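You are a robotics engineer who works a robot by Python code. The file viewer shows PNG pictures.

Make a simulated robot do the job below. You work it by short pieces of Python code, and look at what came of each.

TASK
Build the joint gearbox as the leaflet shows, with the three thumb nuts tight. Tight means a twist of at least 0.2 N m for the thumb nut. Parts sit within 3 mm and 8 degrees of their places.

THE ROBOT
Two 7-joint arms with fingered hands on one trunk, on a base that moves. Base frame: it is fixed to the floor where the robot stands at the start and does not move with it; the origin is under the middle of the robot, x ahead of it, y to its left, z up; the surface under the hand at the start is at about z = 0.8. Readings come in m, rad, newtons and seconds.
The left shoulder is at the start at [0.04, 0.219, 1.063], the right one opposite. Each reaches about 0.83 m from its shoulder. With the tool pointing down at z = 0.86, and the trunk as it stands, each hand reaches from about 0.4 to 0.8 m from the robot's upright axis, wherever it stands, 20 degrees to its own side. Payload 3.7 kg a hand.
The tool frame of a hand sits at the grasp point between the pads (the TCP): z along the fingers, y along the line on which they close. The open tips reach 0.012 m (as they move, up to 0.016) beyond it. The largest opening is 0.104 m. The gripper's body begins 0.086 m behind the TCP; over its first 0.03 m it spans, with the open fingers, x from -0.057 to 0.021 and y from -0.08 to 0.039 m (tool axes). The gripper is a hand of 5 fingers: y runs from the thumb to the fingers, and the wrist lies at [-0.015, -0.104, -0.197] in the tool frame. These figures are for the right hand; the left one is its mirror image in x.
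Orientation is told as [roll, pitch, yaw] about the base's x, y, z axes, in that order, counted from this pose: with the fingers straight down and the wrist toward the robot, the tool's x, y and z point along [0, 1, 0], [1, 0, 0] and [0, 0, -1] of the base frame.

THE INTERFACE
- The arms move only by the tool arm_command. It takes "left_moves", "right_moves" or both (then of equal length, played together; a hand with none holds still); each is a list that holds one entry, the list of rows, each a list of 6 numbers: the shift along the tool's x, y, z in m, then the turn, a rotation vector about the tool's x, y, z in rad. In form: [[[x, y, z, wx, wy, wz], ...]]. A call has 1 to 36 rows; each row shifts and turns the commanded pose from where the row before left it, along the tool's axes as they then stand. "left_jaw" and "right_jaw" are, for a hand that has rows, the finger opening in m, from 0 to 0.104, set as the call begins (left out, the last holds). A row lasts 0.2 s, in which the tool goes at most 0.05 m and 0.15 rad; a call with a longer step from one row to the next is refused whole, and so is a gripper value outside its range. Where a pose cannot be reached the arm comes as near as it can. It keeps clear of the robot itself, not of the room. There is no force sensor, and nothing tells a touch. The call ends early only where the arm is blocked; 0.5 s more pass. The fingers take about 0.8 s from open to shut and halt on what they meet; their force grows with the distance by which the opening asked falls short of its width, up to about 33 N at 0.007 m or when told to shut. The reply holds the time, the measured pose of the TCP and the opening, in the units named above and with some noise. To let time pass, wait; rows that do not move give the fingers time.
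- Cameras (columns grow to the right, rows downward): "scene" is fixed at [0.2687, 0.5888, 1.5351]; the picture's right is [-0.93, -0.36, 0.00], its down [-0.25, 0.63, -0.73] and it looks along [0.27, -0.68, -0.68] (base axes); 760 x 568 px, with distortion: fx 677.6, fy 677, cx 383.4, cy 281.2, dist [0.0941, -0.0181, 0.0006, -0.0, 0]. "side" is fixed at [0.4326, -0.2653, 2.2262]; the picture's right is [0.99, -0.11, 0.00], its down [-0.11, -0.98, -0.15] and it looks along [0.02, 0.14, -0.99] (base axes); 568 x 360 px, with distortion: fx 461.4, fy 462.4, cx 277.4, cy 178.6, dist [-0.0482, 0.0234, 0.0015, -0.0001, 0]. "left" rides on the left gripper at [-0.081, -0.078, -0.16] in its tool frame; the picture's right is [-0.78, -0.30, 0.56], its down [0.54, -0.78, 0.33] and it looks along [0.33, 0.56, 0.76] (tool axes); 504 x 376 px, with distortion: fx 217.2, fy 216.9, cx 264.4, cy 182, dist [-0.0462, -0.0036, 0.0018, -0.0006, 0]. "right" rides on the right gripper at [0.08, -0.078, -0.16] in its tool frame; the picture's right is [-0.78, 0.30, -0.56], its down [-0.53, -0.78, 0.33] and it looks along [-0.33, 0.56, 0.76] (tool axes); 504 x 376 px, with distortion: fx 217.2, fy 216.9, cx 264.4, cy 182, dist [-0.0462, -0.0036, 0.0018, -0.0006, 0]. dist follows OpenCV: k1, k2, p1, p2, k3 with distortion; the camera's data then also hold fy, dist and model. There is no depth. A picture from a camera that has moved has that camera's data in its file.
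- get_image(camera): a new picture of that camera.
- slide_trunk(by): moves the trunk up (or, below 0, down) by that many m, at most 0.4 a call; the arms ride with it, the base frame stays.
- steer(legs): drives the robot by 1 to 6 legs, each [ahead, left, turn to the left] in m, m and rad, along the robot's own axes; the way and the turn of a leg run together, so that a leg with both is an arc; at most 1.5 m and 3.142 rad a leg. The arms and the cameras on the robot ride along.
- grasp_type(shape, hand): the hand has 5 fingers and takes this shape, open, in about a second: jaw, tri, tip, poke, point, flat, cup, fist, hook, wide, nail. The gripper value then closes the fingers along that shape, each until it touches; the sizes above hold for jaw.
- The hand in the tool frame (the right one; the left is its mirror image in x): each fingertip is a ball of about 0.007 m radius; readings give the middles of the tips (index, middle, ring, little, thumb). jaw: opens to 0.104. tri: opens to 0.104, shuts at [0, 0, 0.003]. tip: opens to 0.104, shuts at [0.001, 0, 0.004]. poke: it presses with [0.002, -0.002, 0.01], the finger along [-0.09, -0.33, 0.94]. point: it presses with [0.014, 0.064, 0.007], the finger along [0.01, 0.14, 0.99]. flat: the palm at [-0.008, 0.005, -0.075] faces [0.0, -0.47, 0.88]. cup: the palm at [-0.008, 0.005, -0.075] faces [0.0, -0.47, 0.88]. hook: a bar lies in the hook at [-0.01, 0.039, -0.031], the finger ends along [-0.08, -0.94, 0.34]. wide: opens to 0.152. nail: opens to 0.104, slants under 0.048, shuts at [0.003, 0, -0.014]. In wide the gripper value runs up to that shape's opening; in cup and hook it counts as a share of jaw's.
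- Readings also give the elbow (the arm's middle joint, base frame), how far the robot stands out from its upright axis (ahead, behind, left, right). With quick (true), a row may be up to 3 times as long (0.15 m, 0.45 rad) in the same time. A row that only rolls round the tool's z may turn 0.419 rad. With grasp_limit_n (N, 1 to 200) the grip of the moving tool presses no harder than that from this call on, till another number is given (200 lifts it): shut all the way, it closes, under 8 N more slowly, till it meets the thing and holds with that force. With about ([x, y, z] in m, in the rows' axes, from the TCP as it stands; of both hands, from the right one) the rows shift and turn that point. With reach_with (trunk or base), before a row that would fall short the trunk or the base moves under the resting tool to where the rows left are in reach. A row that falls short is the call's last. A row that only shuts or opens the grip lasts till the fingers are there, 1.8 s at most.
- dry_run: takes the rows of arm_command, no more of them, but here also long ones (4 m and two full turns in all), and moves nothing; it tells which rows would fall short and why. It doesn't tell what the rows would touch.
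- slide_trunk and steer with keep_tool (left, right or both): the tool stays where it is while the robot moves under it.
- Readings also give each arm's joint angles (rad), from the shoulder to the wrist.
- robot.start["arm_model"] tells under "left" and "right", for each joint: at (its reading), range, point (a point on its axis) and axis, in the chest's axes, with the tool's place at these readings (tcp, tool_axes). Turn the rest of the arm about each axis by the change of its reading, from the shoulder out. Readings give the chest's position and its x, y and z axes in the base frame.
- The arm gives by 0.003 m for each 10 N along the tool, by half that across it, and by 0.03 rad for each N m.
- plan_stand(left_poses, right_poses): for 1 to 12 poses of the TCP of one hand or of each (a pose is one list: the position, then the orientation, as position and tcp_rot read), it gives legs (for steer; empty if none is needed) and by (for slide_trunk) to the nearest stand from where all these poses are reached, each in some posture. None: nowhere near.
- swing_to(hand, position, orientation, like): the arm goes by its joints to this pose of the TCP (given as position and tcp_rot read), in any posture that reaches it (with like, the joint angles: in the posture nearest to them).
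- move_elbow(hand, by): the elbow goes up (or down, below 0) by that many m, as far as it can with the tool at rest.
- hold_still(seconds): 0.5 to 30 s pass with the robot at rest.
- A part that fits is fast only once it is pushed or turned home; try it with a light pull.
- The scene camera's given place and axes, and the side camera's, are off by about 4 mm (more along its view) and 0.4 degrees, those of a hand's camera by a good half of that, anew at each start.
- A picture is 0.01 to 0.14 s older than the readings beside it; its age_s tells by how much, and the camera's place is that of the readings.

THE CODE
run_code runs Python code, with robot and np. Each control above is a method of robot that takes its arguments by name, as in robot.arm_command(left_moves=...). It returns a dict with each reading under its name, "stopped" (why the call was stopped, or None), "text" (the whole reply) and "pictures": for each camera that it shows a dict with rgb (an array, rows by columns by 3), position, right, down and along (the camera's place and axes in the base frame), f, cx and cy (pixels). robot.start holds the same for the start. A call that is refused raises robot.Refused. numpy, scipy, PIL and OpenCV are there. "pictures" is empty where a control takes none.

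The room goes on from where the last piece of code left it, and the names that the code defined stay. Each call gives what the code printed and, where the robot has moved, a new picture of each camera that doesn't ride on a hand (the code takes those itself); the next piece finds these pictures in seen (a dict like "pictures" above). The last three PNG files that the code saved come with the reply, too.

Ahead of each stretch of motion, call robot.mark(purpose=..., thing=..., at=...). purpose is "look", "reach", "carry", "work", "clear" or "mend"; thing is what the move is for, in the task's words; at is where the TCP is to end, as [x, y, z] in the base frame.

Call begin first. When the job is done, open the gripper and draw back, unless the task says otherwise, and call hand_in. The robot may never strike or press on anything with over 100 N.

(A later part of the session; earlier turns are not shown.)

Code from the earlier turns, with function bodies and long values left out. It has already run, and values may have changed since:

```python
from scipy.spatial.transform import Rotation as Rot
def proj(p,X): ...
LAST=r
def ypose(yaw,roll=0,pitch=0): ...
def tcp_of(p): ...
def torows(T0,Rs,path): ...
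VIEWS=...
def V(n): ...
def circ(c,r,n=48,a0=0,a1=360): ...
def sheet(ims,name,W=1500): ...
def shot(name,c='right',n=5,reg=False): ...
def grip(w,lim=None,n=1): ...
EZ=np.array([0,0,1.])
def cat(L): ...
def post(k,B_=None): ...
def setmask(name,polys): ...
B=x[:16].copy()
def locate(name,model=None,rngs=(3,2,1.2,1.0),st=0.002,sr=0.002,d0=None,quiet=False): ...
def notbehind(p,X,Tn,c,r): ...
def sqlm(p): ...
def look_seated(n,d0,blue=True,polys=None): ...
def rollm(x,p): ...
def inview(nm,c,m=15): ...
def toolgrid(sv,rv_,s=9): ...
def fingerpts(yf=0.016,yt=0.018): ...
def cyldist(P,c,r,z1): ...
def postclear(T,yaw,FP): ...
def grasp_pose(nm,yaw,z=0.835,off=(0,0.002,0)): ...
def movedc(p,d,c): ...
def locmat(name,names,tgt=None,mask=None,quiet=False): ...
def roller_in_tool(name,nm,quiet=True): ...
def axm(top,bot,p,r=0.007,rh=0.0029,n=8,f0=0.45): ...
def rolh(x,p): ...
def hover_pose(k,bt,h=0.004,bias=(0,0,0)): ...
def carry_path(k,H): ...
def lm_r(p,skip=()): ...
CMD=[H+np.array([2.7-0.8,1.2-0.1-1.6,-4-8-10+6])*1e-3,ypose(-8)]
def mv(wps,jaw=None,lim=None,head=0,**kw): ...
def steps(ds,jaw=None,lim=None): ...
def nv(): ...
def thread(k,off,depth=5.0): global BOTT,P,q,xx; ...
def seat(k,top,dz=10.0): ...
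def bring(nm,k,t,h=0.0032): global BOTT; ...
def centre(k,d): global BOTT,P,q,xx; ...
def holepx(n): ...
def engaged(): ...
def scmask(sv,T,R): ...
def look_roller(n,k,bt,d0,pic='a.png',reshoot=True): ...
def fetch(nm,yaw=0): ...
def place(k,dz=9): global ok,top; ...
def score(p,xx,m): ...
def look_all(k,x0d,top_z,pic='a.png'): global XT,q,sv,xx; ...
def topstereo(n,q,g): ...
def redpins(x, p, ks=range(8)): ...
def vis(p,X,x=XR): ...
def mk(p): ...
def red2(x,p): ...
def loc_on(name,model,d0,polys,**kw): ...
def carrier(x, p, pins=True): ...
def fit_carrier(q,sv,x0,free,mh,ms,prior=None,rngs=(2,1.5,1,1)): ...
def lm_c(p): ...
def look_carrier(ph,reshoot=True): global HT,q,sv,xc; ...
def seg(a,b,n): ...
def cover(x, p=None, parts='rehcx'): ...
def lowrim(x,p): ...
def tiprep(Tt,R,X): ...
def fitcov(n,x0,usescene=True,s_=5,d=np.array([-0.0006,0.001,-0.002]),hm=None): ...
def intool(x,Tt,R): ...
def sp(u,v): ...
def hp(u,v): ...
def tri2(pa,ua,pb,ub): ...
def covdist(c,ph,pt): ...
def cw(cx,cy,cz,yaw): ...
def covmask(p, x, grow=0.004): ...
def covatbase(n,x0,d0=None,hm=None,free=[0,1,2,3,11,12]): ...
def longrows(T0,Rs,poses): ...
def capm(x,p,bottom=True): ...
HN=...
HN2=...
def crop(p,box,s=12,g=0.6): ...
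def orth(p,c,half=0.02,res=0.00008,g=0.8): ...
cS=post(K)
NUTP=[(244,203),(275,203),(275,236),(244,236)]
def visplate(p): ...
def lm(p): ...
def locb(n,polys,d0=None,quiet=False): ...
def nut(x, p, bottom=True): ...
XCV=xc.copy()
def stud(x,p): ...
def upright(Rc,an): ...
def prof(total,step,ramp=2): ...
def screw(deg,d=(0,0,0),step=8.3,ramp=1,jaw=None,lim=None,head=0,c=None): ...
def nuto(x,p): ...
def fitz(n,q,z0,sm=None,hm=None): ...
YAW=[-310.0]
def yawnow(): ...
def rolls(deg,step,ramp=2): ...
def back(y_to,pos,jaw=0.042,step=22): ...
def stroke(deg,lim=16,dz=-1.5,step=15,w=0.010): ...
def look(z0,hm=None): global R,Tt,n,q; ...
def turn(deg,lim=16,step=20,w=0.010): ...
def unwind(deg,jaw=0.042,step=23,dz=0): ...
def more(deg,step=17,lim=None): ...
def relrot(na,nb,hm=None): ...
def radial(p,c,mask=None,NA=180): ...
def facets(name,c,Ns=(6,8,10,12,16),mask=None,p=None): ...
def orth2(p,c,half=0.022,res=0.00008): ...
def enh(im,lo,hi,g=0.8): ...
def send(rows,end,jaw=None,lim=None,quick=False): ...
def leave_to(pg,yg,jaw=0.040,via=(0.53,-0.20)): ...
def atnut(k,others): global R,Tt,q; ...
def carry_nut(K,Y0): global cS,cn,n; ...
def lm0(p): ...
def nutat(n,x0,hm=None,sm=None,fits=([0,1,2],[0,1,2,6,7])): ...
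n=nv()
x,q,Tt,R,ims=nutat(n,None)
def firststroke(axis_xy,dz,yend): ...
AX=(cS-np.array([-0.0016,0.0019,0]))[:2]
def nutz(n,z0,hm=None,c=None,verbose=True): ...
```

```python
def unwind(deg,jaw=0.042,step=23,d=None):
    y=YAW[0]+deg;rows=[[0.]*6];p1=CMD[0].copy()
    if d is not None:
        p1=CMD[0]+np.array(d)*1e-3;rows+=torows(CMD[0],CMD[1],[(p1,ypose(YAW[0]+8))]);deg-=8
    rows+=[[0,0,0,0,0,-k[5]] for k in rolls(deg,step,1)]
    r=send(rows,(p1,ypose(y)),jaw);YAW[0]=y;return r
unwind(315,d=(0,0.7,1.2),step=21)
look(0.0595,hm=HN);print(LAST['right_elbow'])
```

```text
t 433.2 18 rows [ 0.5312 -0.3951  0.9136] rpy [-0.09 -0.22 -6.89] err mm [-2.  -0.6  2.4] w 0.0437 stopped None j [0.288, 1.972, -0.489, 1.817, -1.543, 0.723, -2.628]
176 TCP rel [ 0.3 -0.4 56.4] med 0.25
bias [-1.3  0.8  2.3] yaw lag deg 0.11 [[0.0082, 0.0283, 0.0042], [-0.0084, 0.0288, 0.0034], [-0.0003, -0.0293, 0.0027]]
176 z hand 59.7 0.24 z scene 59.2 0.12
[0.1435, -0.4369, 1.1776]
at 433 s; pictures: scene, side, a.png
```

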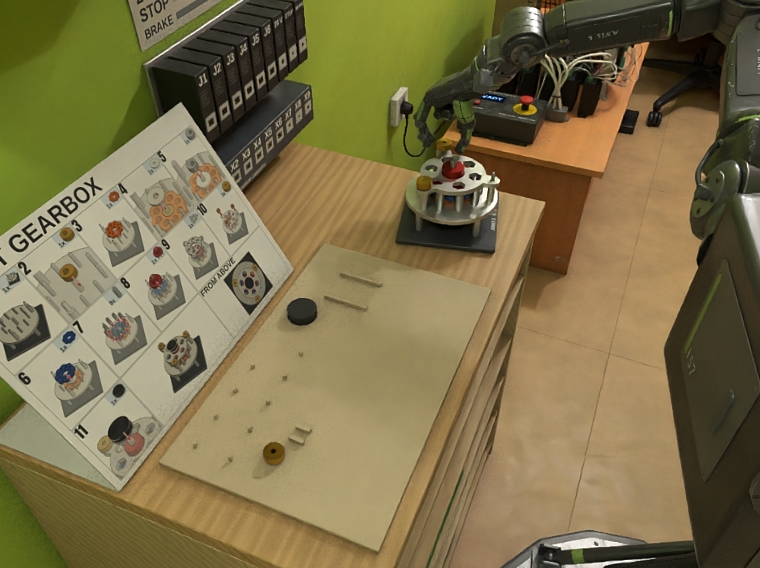

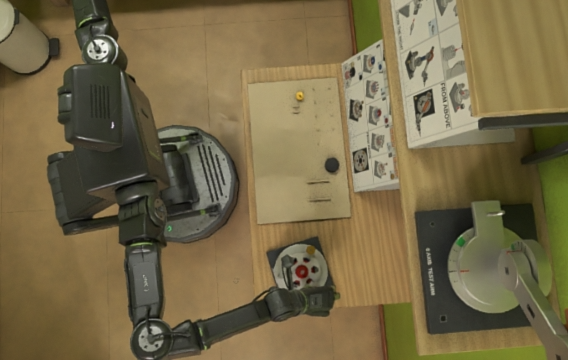

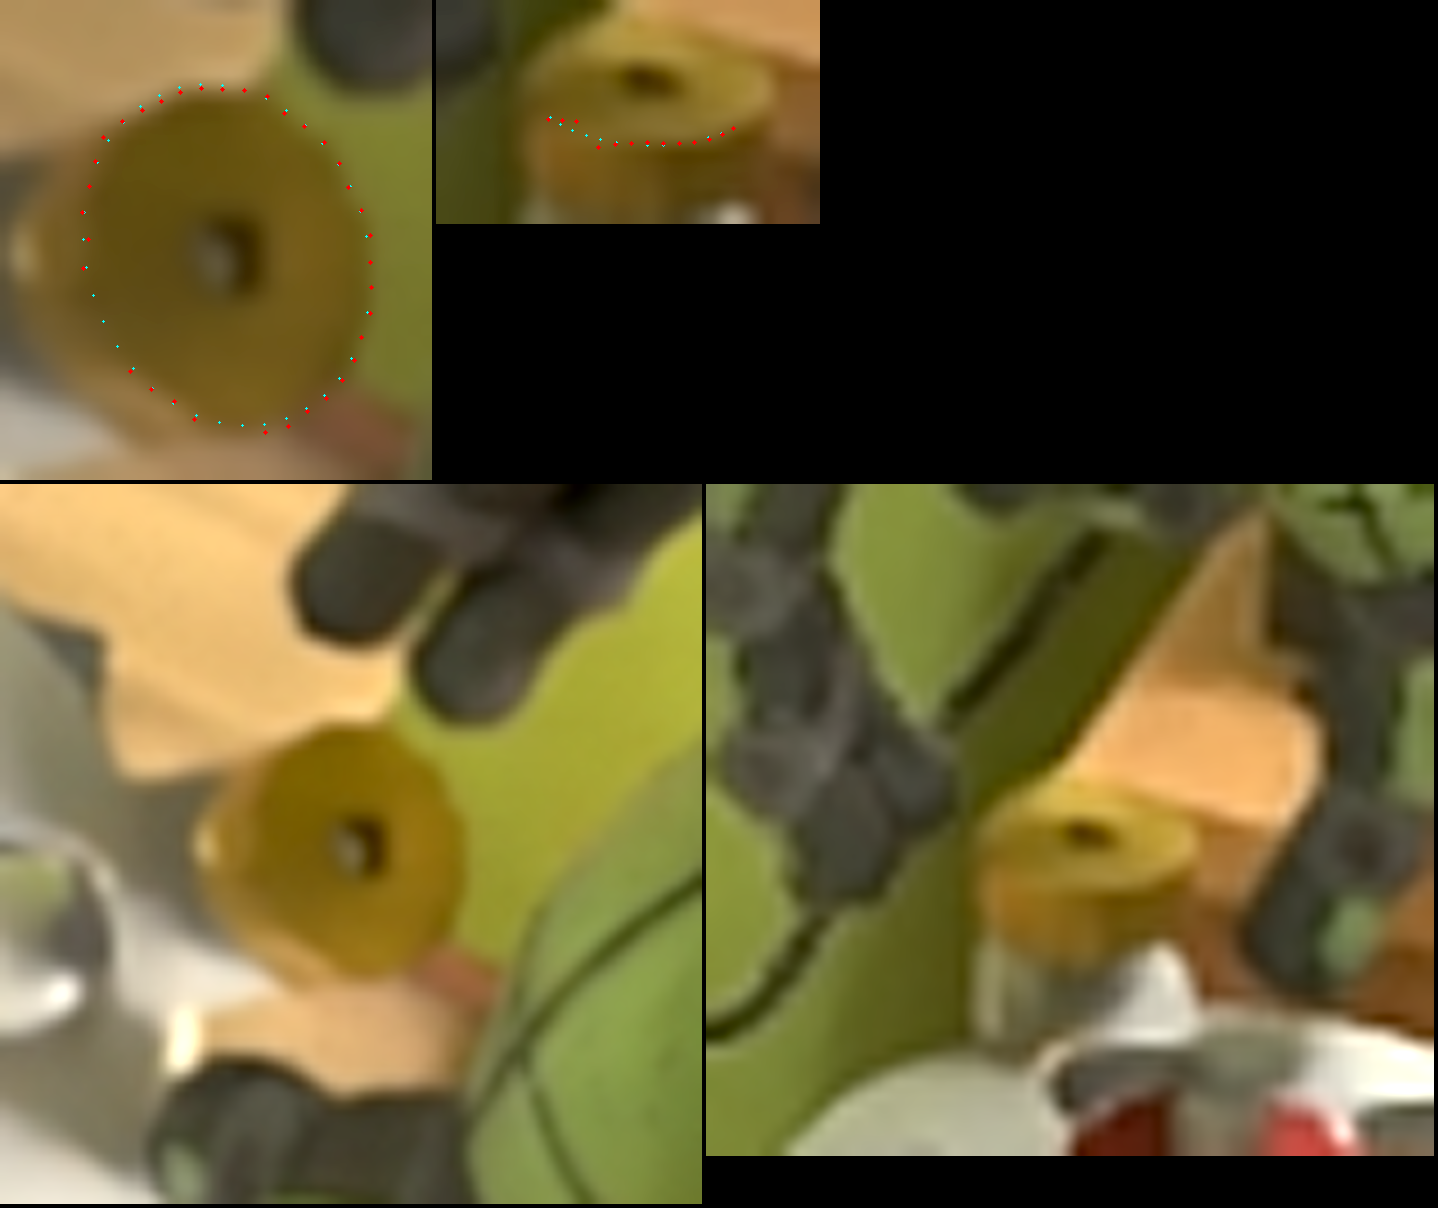

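```python
turn(325);unwind(325,step=21);turn(325)
look(0.0578);print(LAST['right_elbow'])
```

```text
t 434.5 0 rows [ 0.5292 -0.3947  0.9131] rpy [-0.08 -0.17 -6.89] err mm None w 0.0214 stopped None j [0.288, 1.972, -0.492, 1.817, -1.543, 0.721, -2.628]
t 438.6 18 rows [ 0.5322 -0.3953  0.9124] rpy [ 0.28  0.23 27.74] err mm [-1.  -0.9  1.2] w 0.0196 stopped None j [-0.295, 2.396, -0.62, 1.557, 0.377, 0.674, 1.641]
t 443.8 18 rows [ 0.5311 -0.3936  0.914 ] rpy [ 0.07 -0.1  -6.99] err mm [-2.   0.8  2.8] w 0.0422 stopped None j [0.312, 1.948, -0.49, 1.813, -1.564, 0.749, -2.625]
t 445.1 0 rows [ 0.5325 -0.3933  0.9133] rpy [-0.07 -0.18 -7.22] err mm None w 0.0161 stopped None j [0.312, 1.95, -0.494, 1.815, -1.566, 0.747, -2.621]
t 449.4 18 rows [ 0.5323 -0.3943  0.912 ] rpy [ 0.3   0.1  27.71] err mm [-0.8  0.2  0.8] w 0.0153 stopped None j [-0.288, 2.391, -0.618, 1.559, 0.372, 0.67, 1.642]
177 TCP rel [-0.1 -0.8 55.3] med 0.26
bias [-1.7  0.4  1.2] yaw lag deg -0.24 [[0.0092, 0.0137, 0.0043], [-0.0086, 0.0131, 0.0033], [0.0012, -0.0173, 0.0029]]
177 z hand 57.8 0.28 z scene 57.7 0.13
[0.2247, -0.3551, 1.273]
at 449 s; pictures: scene, side, a.png
```

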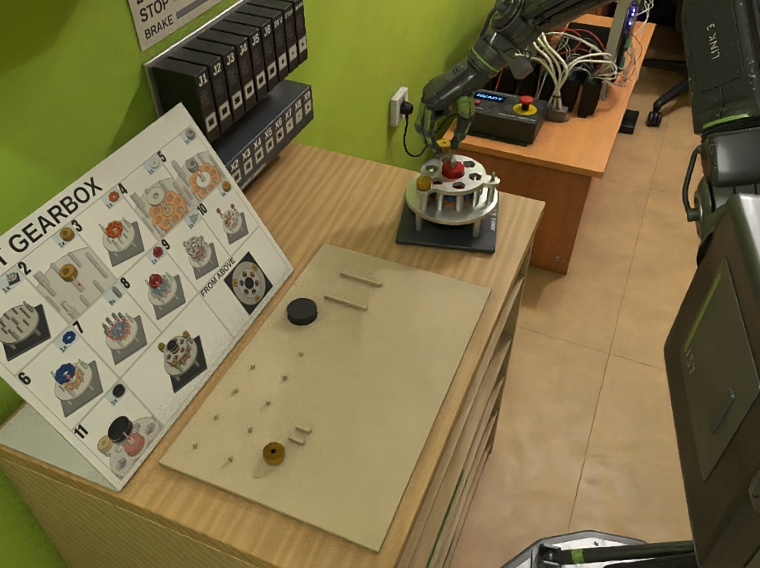

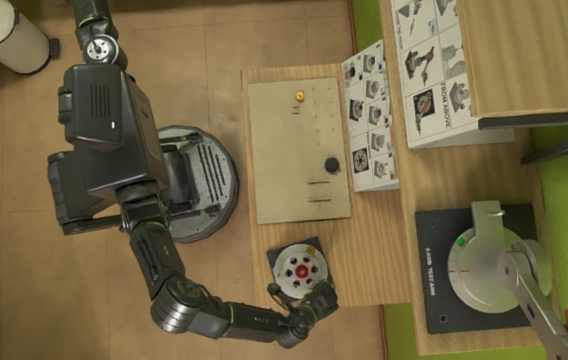

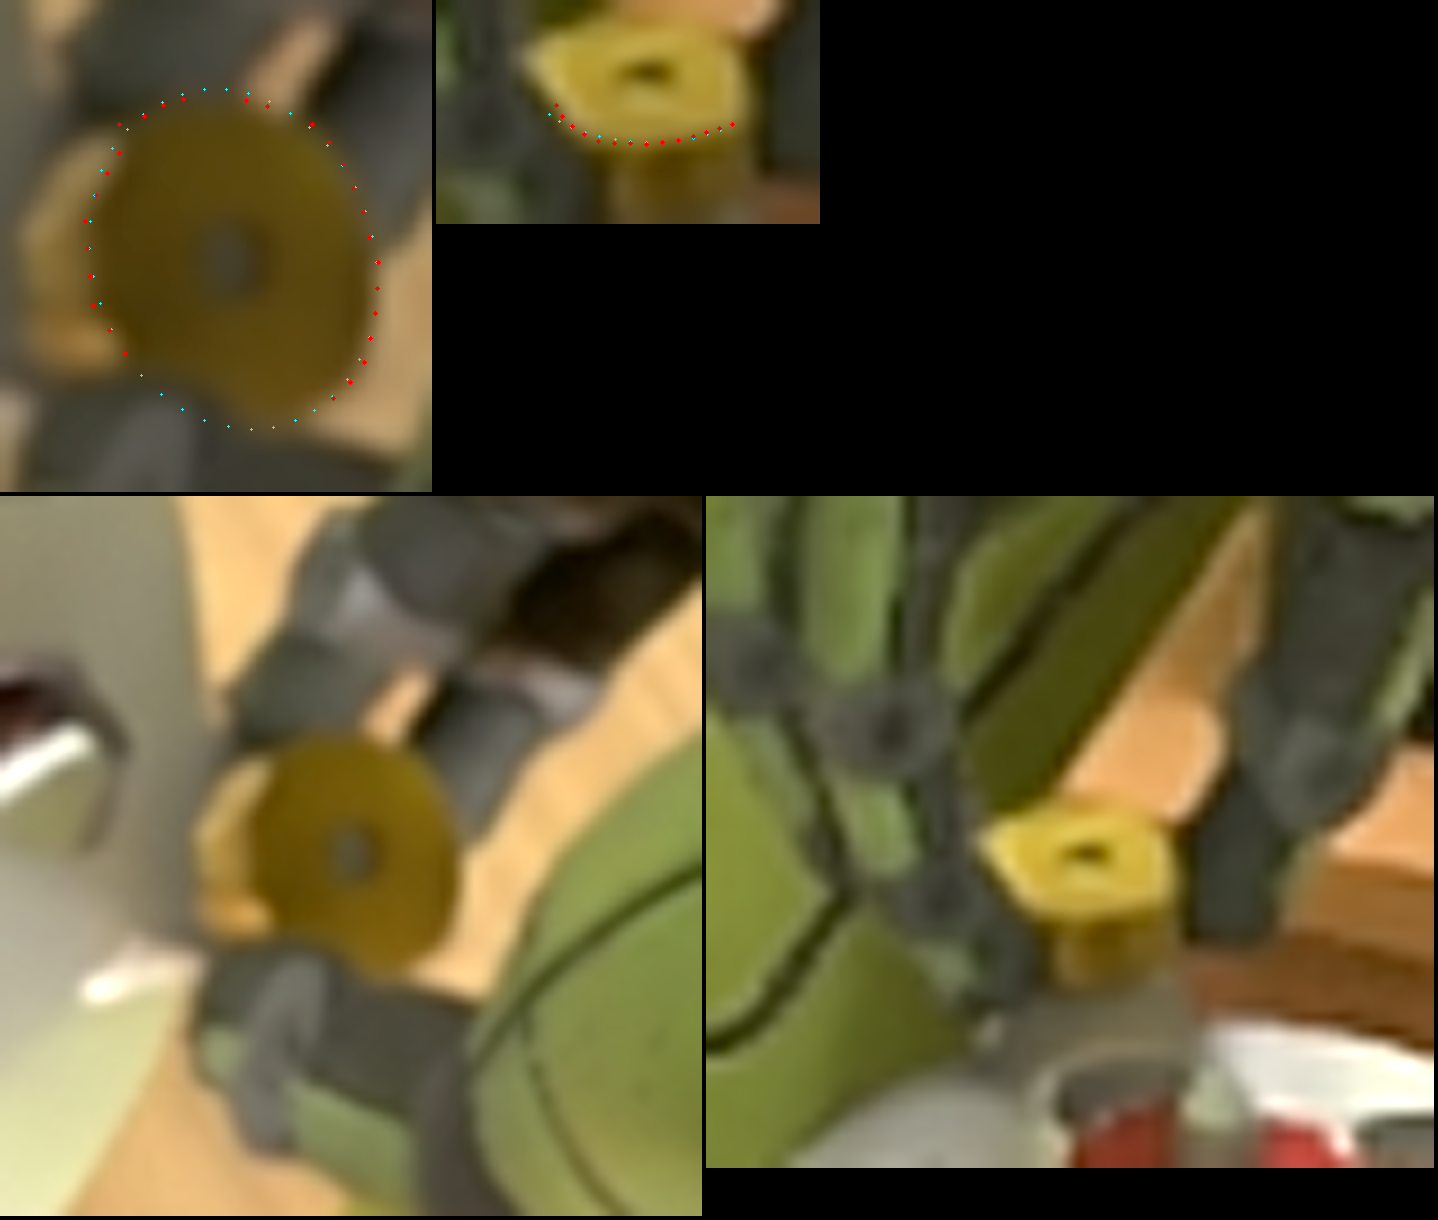

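```python
unwind(325,step=21);turn(325)
look(0.0569)
unwind(325,step=21);turn(150,lim=26,step=18,w=0.0)
look(0.0564)
```

```text
t 454.4 18 rows [ 0.5313 -0.3935  0.9131] rpy [ 0.21  0.   -6.99] err mm [-1.8  1.   1.9] w 0.0434 stopped None j [0.312, 1.953, -0.489, 1.813, -1.553, 0.75, -2.632]
t 455.7 0 rows [ 0.5294 -0.3952  0.9131] rpy [ 0.03  0.1  -7.16] err mm None w 0.0225 stopped None j [0.311, 1.953, -0.49, 1.815, -1.555, 0.75, -2.627]
t 459.7 18 rows [ 0.5309 -0.394   0.9124] rpy [ 0.21 -0.06 27.3 ] err mm [-2.3  0.5  1.2] w 0.0204 stopped None j [-0.284, 2.395, -0.623, 1.566, 0.379, 0.663, 1.641]
178 TCP rel [-1.2 -0.7 55.7] med 0.29
bias [-2.8  0.5  1.6] yaw lag deg -0.59 [[0.0078, 0.0149, 0.003], [-0.0092, 0.0158, 0.0027], [-0.0002, -0.0159, 0.0016]]
178 z hand 57.1 0.28 z scene 56.4 0.05
t 464.9 18 rows [ 0.5316 -0.3943  0.9126] rpy [ 0.05 -0.17 -7.23] err mm [-1.5  0.2  1.4] w 0.0424 stopped None j [0.309, 1.958, -0.496, 1.817, -1.555, 0.738, -2.623]
t 466.4 0 rows [ 0.5319 -0.3942  0.9124] rpy [ 0.15 -0.16 -7.35] err mm None w 0.0204 stopped None j [0.307, 1.96, -0.496, 1.819, -1.557, 0.738, -2.618]
t 469.1 10 rows [ 0.5306 -0.3908  0.9119] rpy [  -0.04   -0.45 -157.37] err mm [-2.5  3.6  0.7] w 0.0159 stopped None j [-0.918, 2.407, 0.251, 1.016, -0.942, 1.831, -0.421]
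179 TCP rel [ 1.  -0.4 55.1] med 0.24
bias [-0.6  0.8  1. ] yaw lag deg -0.36 [[0.0093, 0.0135, 0.0031], [-0.0088, 0.014, 0.0036], [0.0006, -0.0161, 0.0019]]
179 z hand 55.4 0.39 z scene 56.3 0.13
at 469 s; pictures: scene, side, a.png
```

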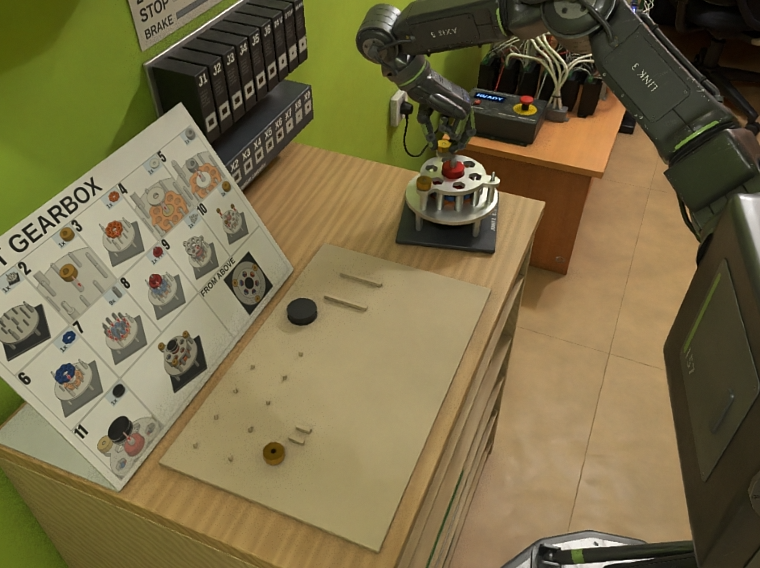

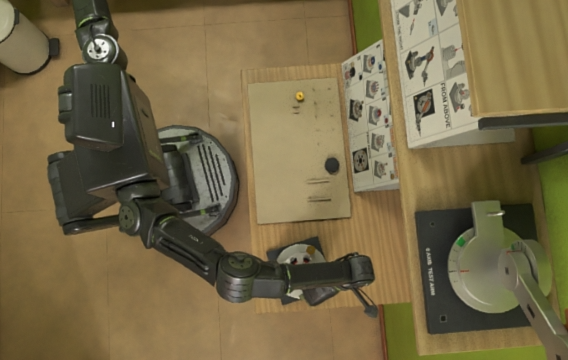

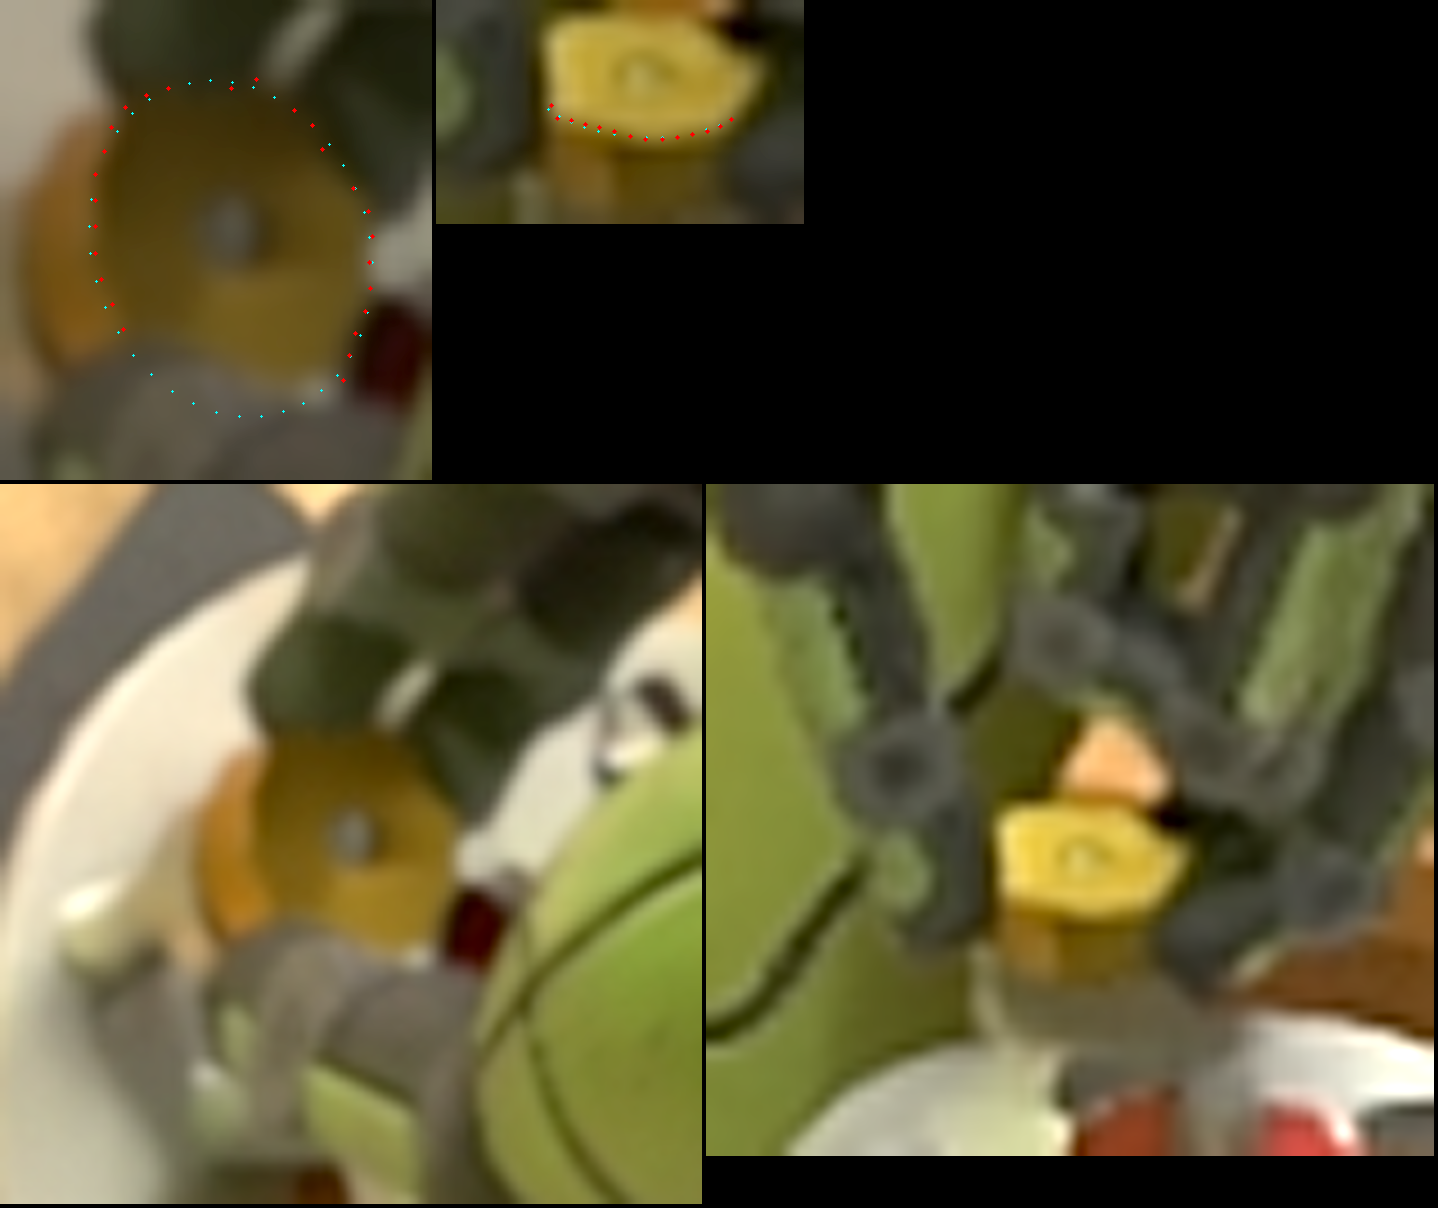

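```python
SEQ=[]
def probe():
    global n
    n=nv();shot('r'+n,'right',4);shot('s'+n,'scene',6)
    z,q,Tt,R=nutz(n,0.056,verbose=False);Rm=Rot.from_rotvec(q['d'][3:]).as_matrix();t=np.array(LAST['right_fingertips'])[[0,1,4]]*1e3
    lag=np.degrees(Rot.from_matrix(Rm@R@CMD[1].T).as_rotvec()[2])
    print('   ',n,'yaw',round(YAW[0]),'lag',round(lag,2),'bias',np.round((Tt-CMD[0])*1e3,1),'nut in tool',np.round(R.T@(cS-Tt)*1e3,1)[:2],'tips x',t[:,0],'y',t[:,1])
    SEQ.append((n,YAW[0],q));return t[2,0]
def step_(deg,lim=None):
    y=YAW[0]-deg;k=int(np.ceil(deg/15));r=send([[0,0,0,0,0,float(np.radians(deg/k))]]*k,(CMD[0],ypose(y)),None,lim);YAW[0]=y
probe()
for i in range(5):
    step_(28)
    if probe()<-2.2: break
```

```text
180 yaw -157 lag -0.37 bias [-0.6  0.8  1. ] nut in tool [-0.7  0.4] tips x [ 9.3 -8.8  0.6] y [ 13.5  14.  -16.1]
t 469.9 2 rows [ 0.5318 -0.3915  0.9121] rpy [  0.05  -0.34 174.68] err mm [-1.3  3.   0.9] w 0.016 stopped None j [-1.066, 2.405, 0.274, 0.721, -0.686, 1.986, -0.136]
    181 yaw -185 lag -0.29 bias [-0.5  0.3  0.2] nut in tool [-0.9  0.8] tips x [  9.  -11.    0.9] y [ 14.5  13.3 -15.2]
t 471.4 2 rows [ 0.5326 -0.3916  0.9119] rpy [  0.17   0.04 146.83] err mm [-0.6  2.8  0.7] w 0.0158 stopped None j [-1.124, 2.491, -0.222, 0.555, -0.007, 2.011, 0.089]
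    182 yaw -213 lag -0.18 bias [ 0.  -0.3  1.3] nut in tool [-0.5  2.2] tips x [ 8.6 -9.6  0.1] y [ 14.3  13.8 -15.7]
t 472.3 2 rows [ 0.5309 -0.3916  0.9127] rpy [  0.39  -0.19 118.8 ] err mm [-2.3  2.8  1.5] w 0.0152 stopped None j [-1.037, 2.37, -0.141, 0.634, 0.093, 1.89, 0.562]
    183 yaw -241 lag -0.19 bias [-1.7 -1.8  2.5] nut in tool [-1.9  2.4] tips x [  8.  -10.1  -2.7] y [ 13.6  13.9 -16.3]
at 472 s; pictures: scene, side
```

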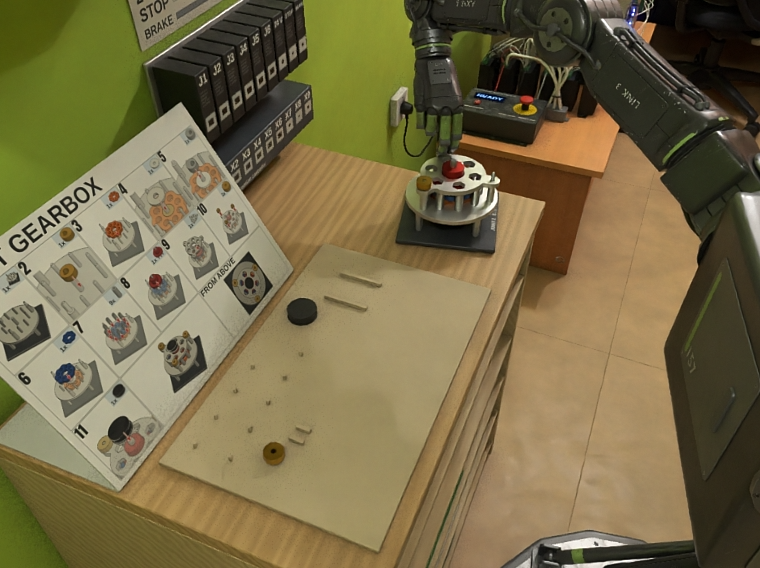

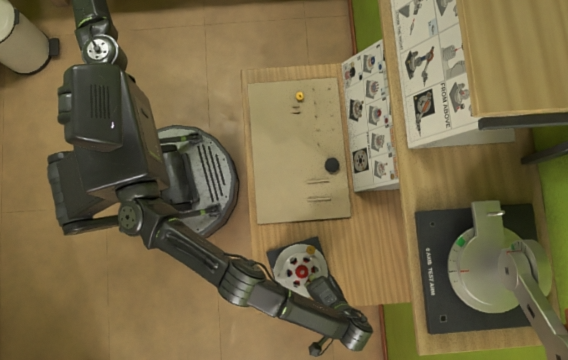

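```python
for i in range(4):
    step_(22)
    if probe()<-6.5: break
def tview(q,nm):
    T,R=tcp_of(VIEWS['r'+nm][0]);return crop(q,(236,194,286,246),9,0.65)
sheet([tview(q_,nm) for nm,_,q_ in SEQ],'a.png',W=1900)
```

```text
t 473.2 2 rows [ 0.5306 -0.3936  0.9119] rpy [ 0.11 -0.06 96.77] err mm [-2.5  0.8  0.7] w 0.0151 stopped None j [-0.841, 2.313, -0.229, 0.848, 0.171, 1.648, 0.864]
    184 yaw -263 lag -0.22 bias [-2.3 -1.2  2.4] nut in tool [-1.1  2.2] tips x [  8.8 -10.1  -2.7] y [ 12.2  13.9 -16.3]
t 474.0 2 rows [ 0.5302 -0.3929  0.9132] rpy [ 0.28 -0.27 75.02] err mm [-3.   1.5  2. ] w 0.0151 stopped None j [-0.627, 2.293, -0.37, 1.082, 0.243, 1.361, 1.122]
    185 yaw -285 lag 0.02 bias [-3.  -0.4  2.3] nut in tool [-1.2  1.7] tips x [  8.8 -10.1  -2.7] y [ 12.2  13.9 -16.3]
t 475.0 2 rows [ 0.5324 -0.3927  0.9122] rpy [ 0.38  0.07 52.87] err mm [-0.8  1.8  1. ] w 0.0151 stopped None j [-0.456, 2.353, -0.541, 1.314, 0.37, 1.056, 1.328]
    186 yaw -307 lag -0.12 bias [-1.   0.4  2.2] nut in tool [0.6 0.4] tips x [ 5.4 -9.8 -1.5] y [ 14.5  11.9 -16.5]
t 475.9 2 rows [ 0.5341 -0.3971  0.9124] rpy [-0.04 -0.11 30.86] err mm [ 0.9 -2.7  1.2] w 0.0143 stopped None j [-0.302, 2.382, -0.611, 1.527, 0.372, 0.717, 1.595]
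    187 yaw -329 lag -0.04 bias [-0.1 -1.8  2. ] nut in tool [3.3 0.1] tips x [ 8.  -9.  -4.8] y [ 15.   10.9 -16.2]
at 476 s; pictures: scene, side, a.png
```

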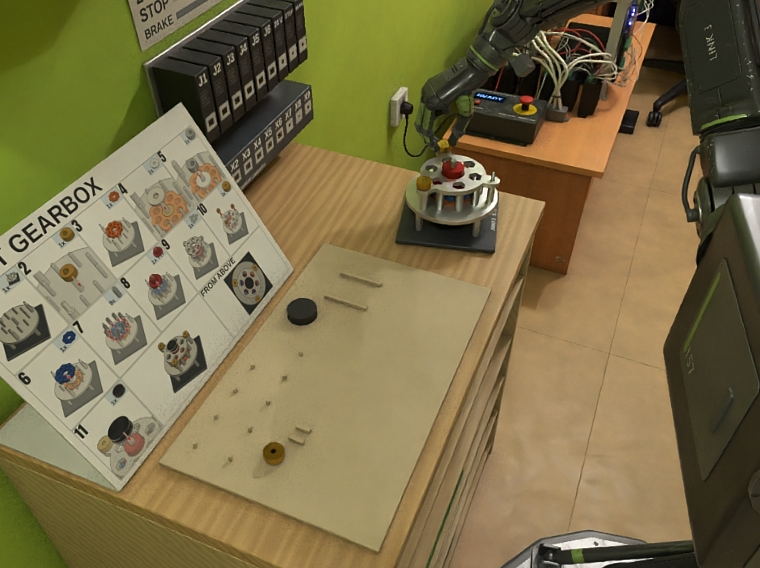

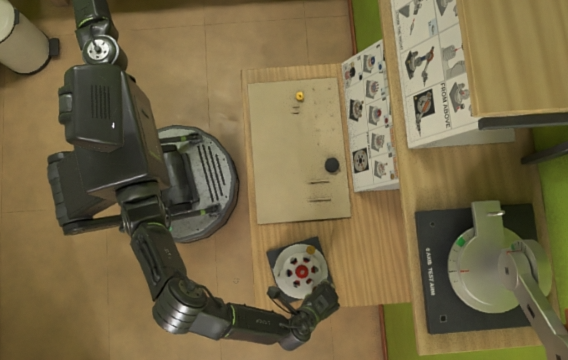

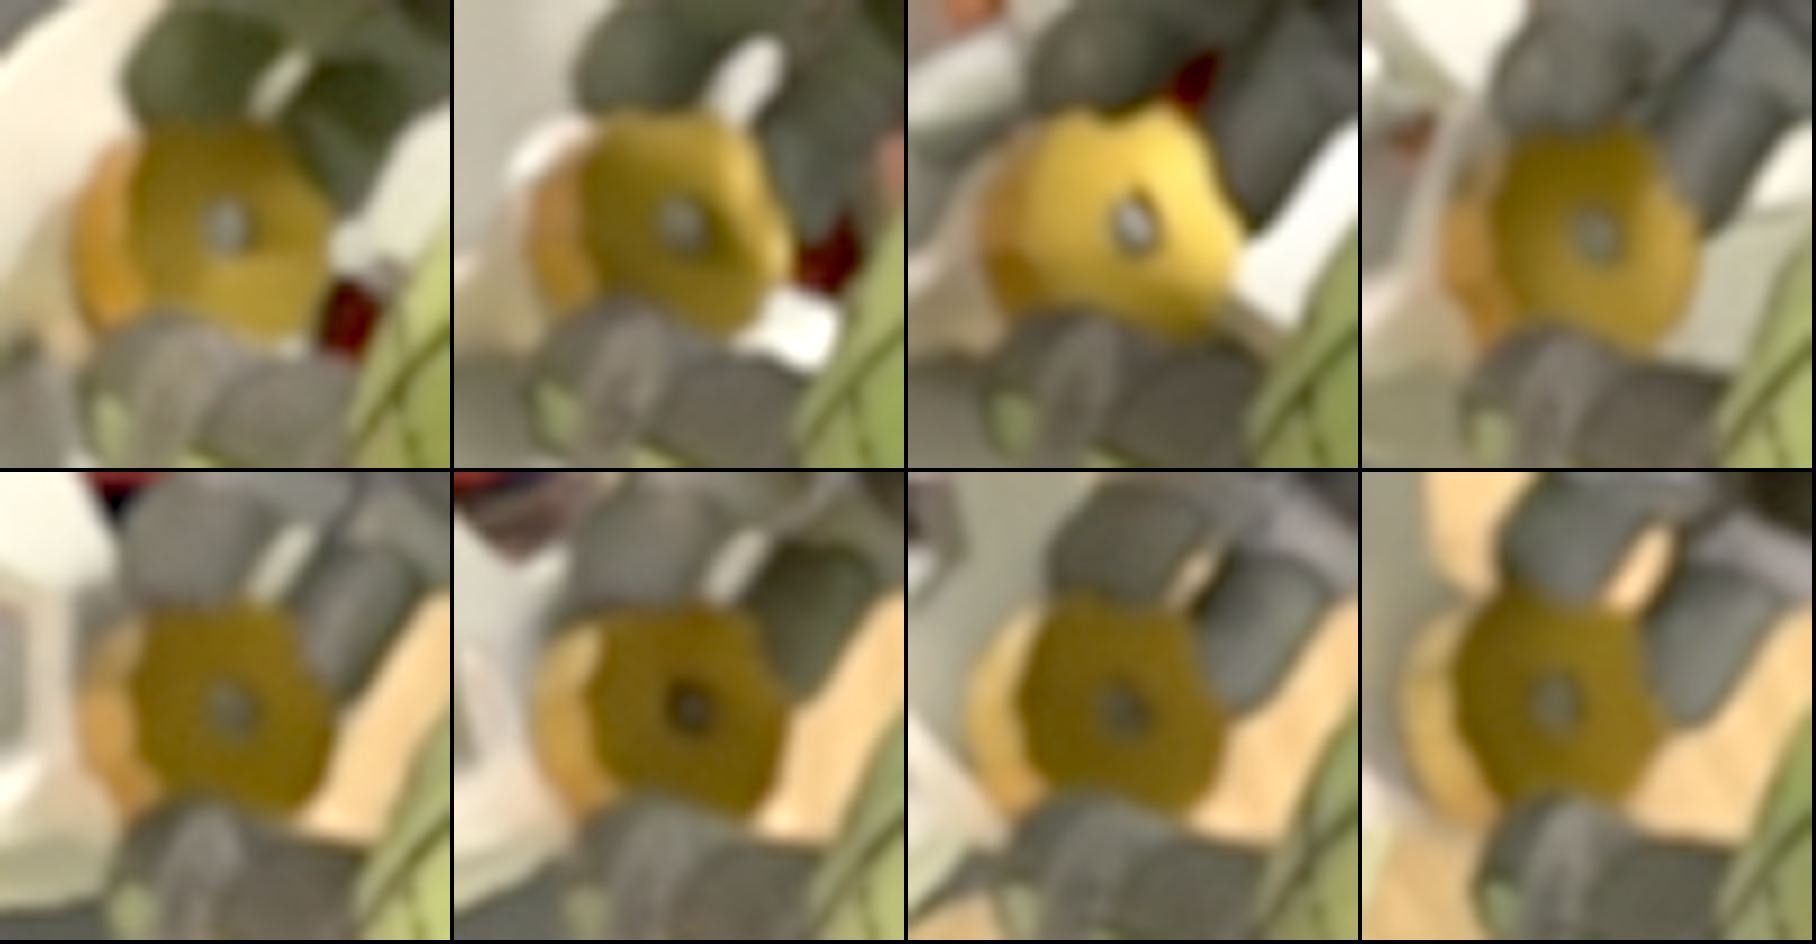

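```python
na='r'+n;print(LAST['right_joint angles'])
r=grip(0.034);probe();nb=n
d=relrot(na,'r'+n);print('twist N m',round(-d[5]/0.03,3))
r=grip(0.0,33);probe()
step_(12);probe();step_(12);probe()
sheet([tview(q_,nm) for nm,_,q_ in SEQ[-5:]],'a.png',W=1900)
```

```text
[-0.302, 2.382, -0.611, 1.527, 0.372, 0.717, 1.595]
t 477.9 0 rows [ 0.5321 -0.3924  0.9127] rpy [-0.02  0.07 30.7 ] err mm None w 0.0344 stopped None j [-0.302, 2.389, -0.611, 1.536, 0.375, 0.712, 1.6]
    188 yaw -329 lag -0.25 bias [-0.4  1.1  2.9] nut in tool [ 0.7 -0.9] tips x [ 9.  -9.1 -0.1] y [ 23.8  24.7 -24.5]
shift mm [-0.44  2.29  1.  ] turn deg [ 0.006  0.162 -0.233] n 192 med 0.049
twist N m 0.135
t 479.4 0 rows [ 0.5328 -0.3914  0.9128] rpy [ 0.16  0.03 30.74] err mm None w 0.0174 stopped None j [-0.302, 2.389, -0.609, 1.538, 0.375, 0.71, 1.6]
    189 yaw -329 lag -0.21 bias [-0.7  2.4  2.2] nut in tool [-0.7 -1.4] tips x [ 8.8 -8.7  0.3] y [ 11.9  14.3 -19.3]
t 480.1 1 rows [ 0.5331 -0.3909  0.9135] rpy [ 0.36 -0.06 18.52] err mm [0.  3.6 2.3] w 0.0129 stopped None j [-0.258, 2.424, -0.632, 1.639, 0.382, 0.532, 1.768]
    190 yaw -341 lag -0.42 bias [-0.7  2.9  2.2] nut in tool [-1.7 -1.4] tips x [10.1 -6.6 -3.3] y [  9.7  13.4 -18.2]
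t 480.8 1 rows [ 0.5315 -0.3925  0.9127] rpy [ 0.08 -0.26  6.6 ] err mm [-1.7  2.   1.5] w 0.0111 stopped None j [-0.258, 2.492, -0.654, 1.733, 0.469, 0.372, 1.878]
    191 yaw -353 lag -0.36 bias [-1.4  2.   2. ] nut in tool [-0.9 -0.5] tips x [10.7 -6.6 -3.2] y [ 11.   13.8 -17.1]
at 481 s; pictures: scene, side, a.png
```

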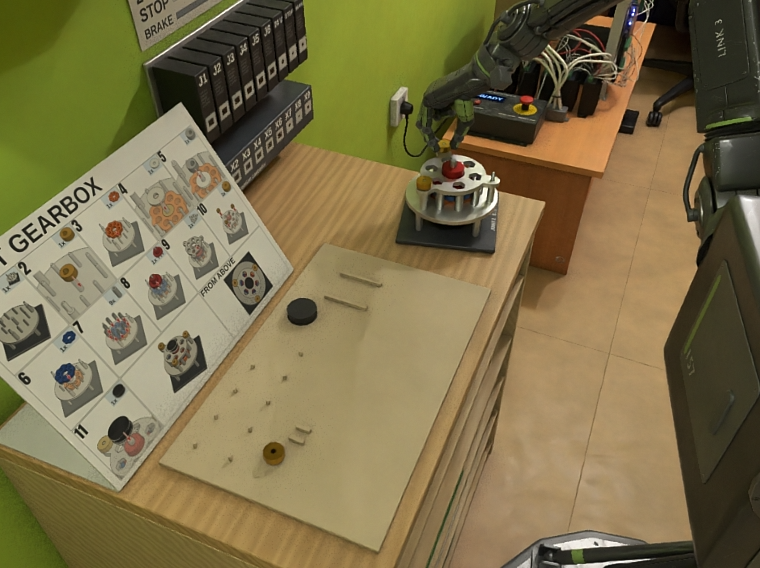

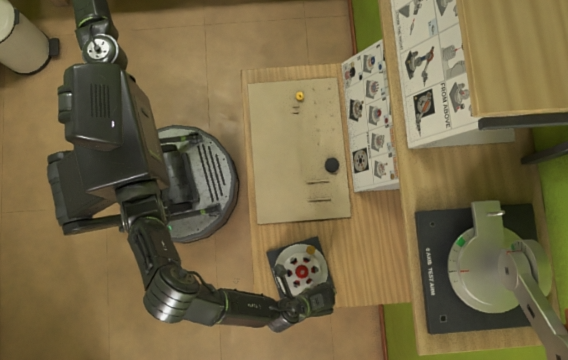

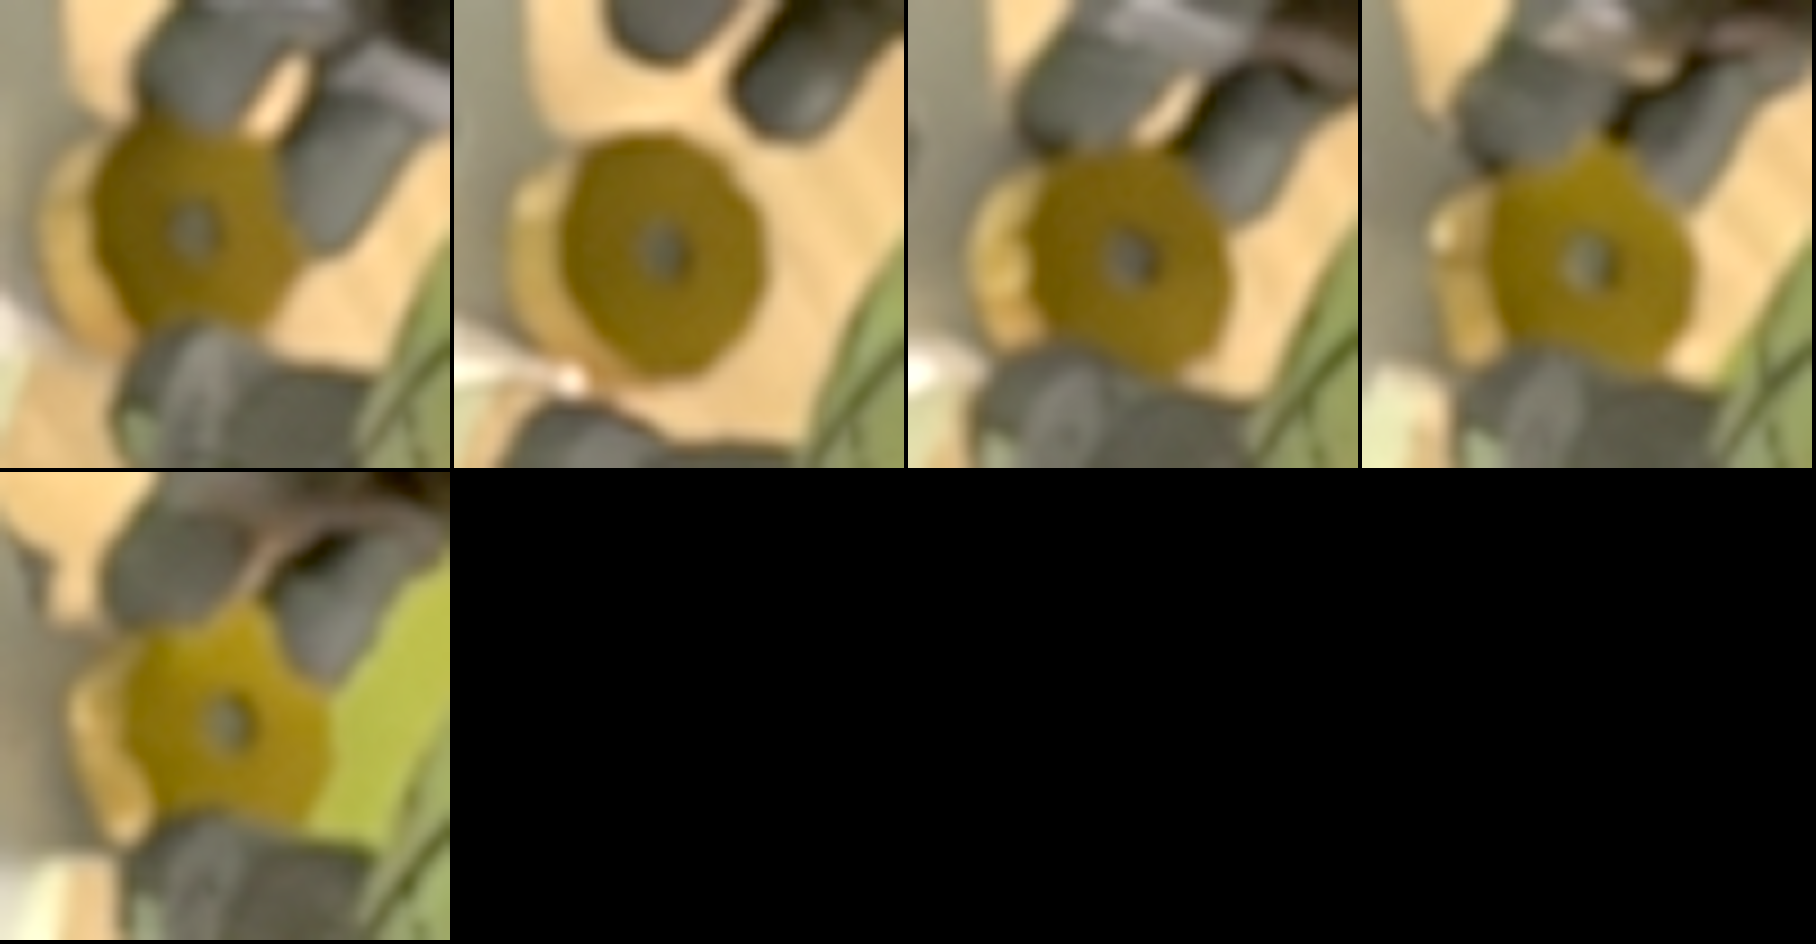

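```python
na='r'+n;print(LAST['right_joint angles'])
r=grip(0.036);probe();nc=n
d=relrot(na,'r'+n);print('twist N m',round(-d[5]/0.03,3))
ims=[]
for k in (nb,nc):
    z,qq,_,_=nutz(k,0.0563,hm=HN,verbose=False);ims.append(enh(orth2(qq,cS+EZ*0.0563),10,200));print(facets(None,cS+EZ*0.0563,p=qq,Ns=(8,12)))
u=proj(V('s'+n),(cS+EZ*0.060)[None])[0].astype(int)
for k in (nb,nc): ims.append(crop(V('s'+k),(u[0]-12,u[1]-6,u[0]+12,u[1]+16),23,0.8))
sheet(ims,'a.png',W=1200)
```

```text
[-0.258, 2.492, -0.654, 1.733, 0.469, 0.372, 1.878]
t 482.1 0 rows [ 0.5327 -0.3928  0.9135] rpy [ 0.14 -0.04  6.45] err mm None w 0.0366 stopped None j [-0.262, 2.496, -0.654, 1.731, 0.471, 0.372, 1.881]
    192 yaw -353 lag -0.52 bias [-1.   1.   1.9] nut in tool [ 0.1 -0.6] tips x [10.2 -9.2 -0.5] y [ 25.6  25.  -27.1]
shift mm [ 0.23 -0.74 -0.19] turn deg [-0.046  0.087 -0.19 ] n 177 med 0.071
twist N m 0.11
[(8, np.float64(0.043), np.float64(4.7)), (12, np.float64(0.204), np.float64(13.7))]
[(8, np.float64(0.099), np.float64(34.8)), (12, np.float64(0.126), np.float64(18.3))]
at 482 s; pictures: scene, side, a.png
```

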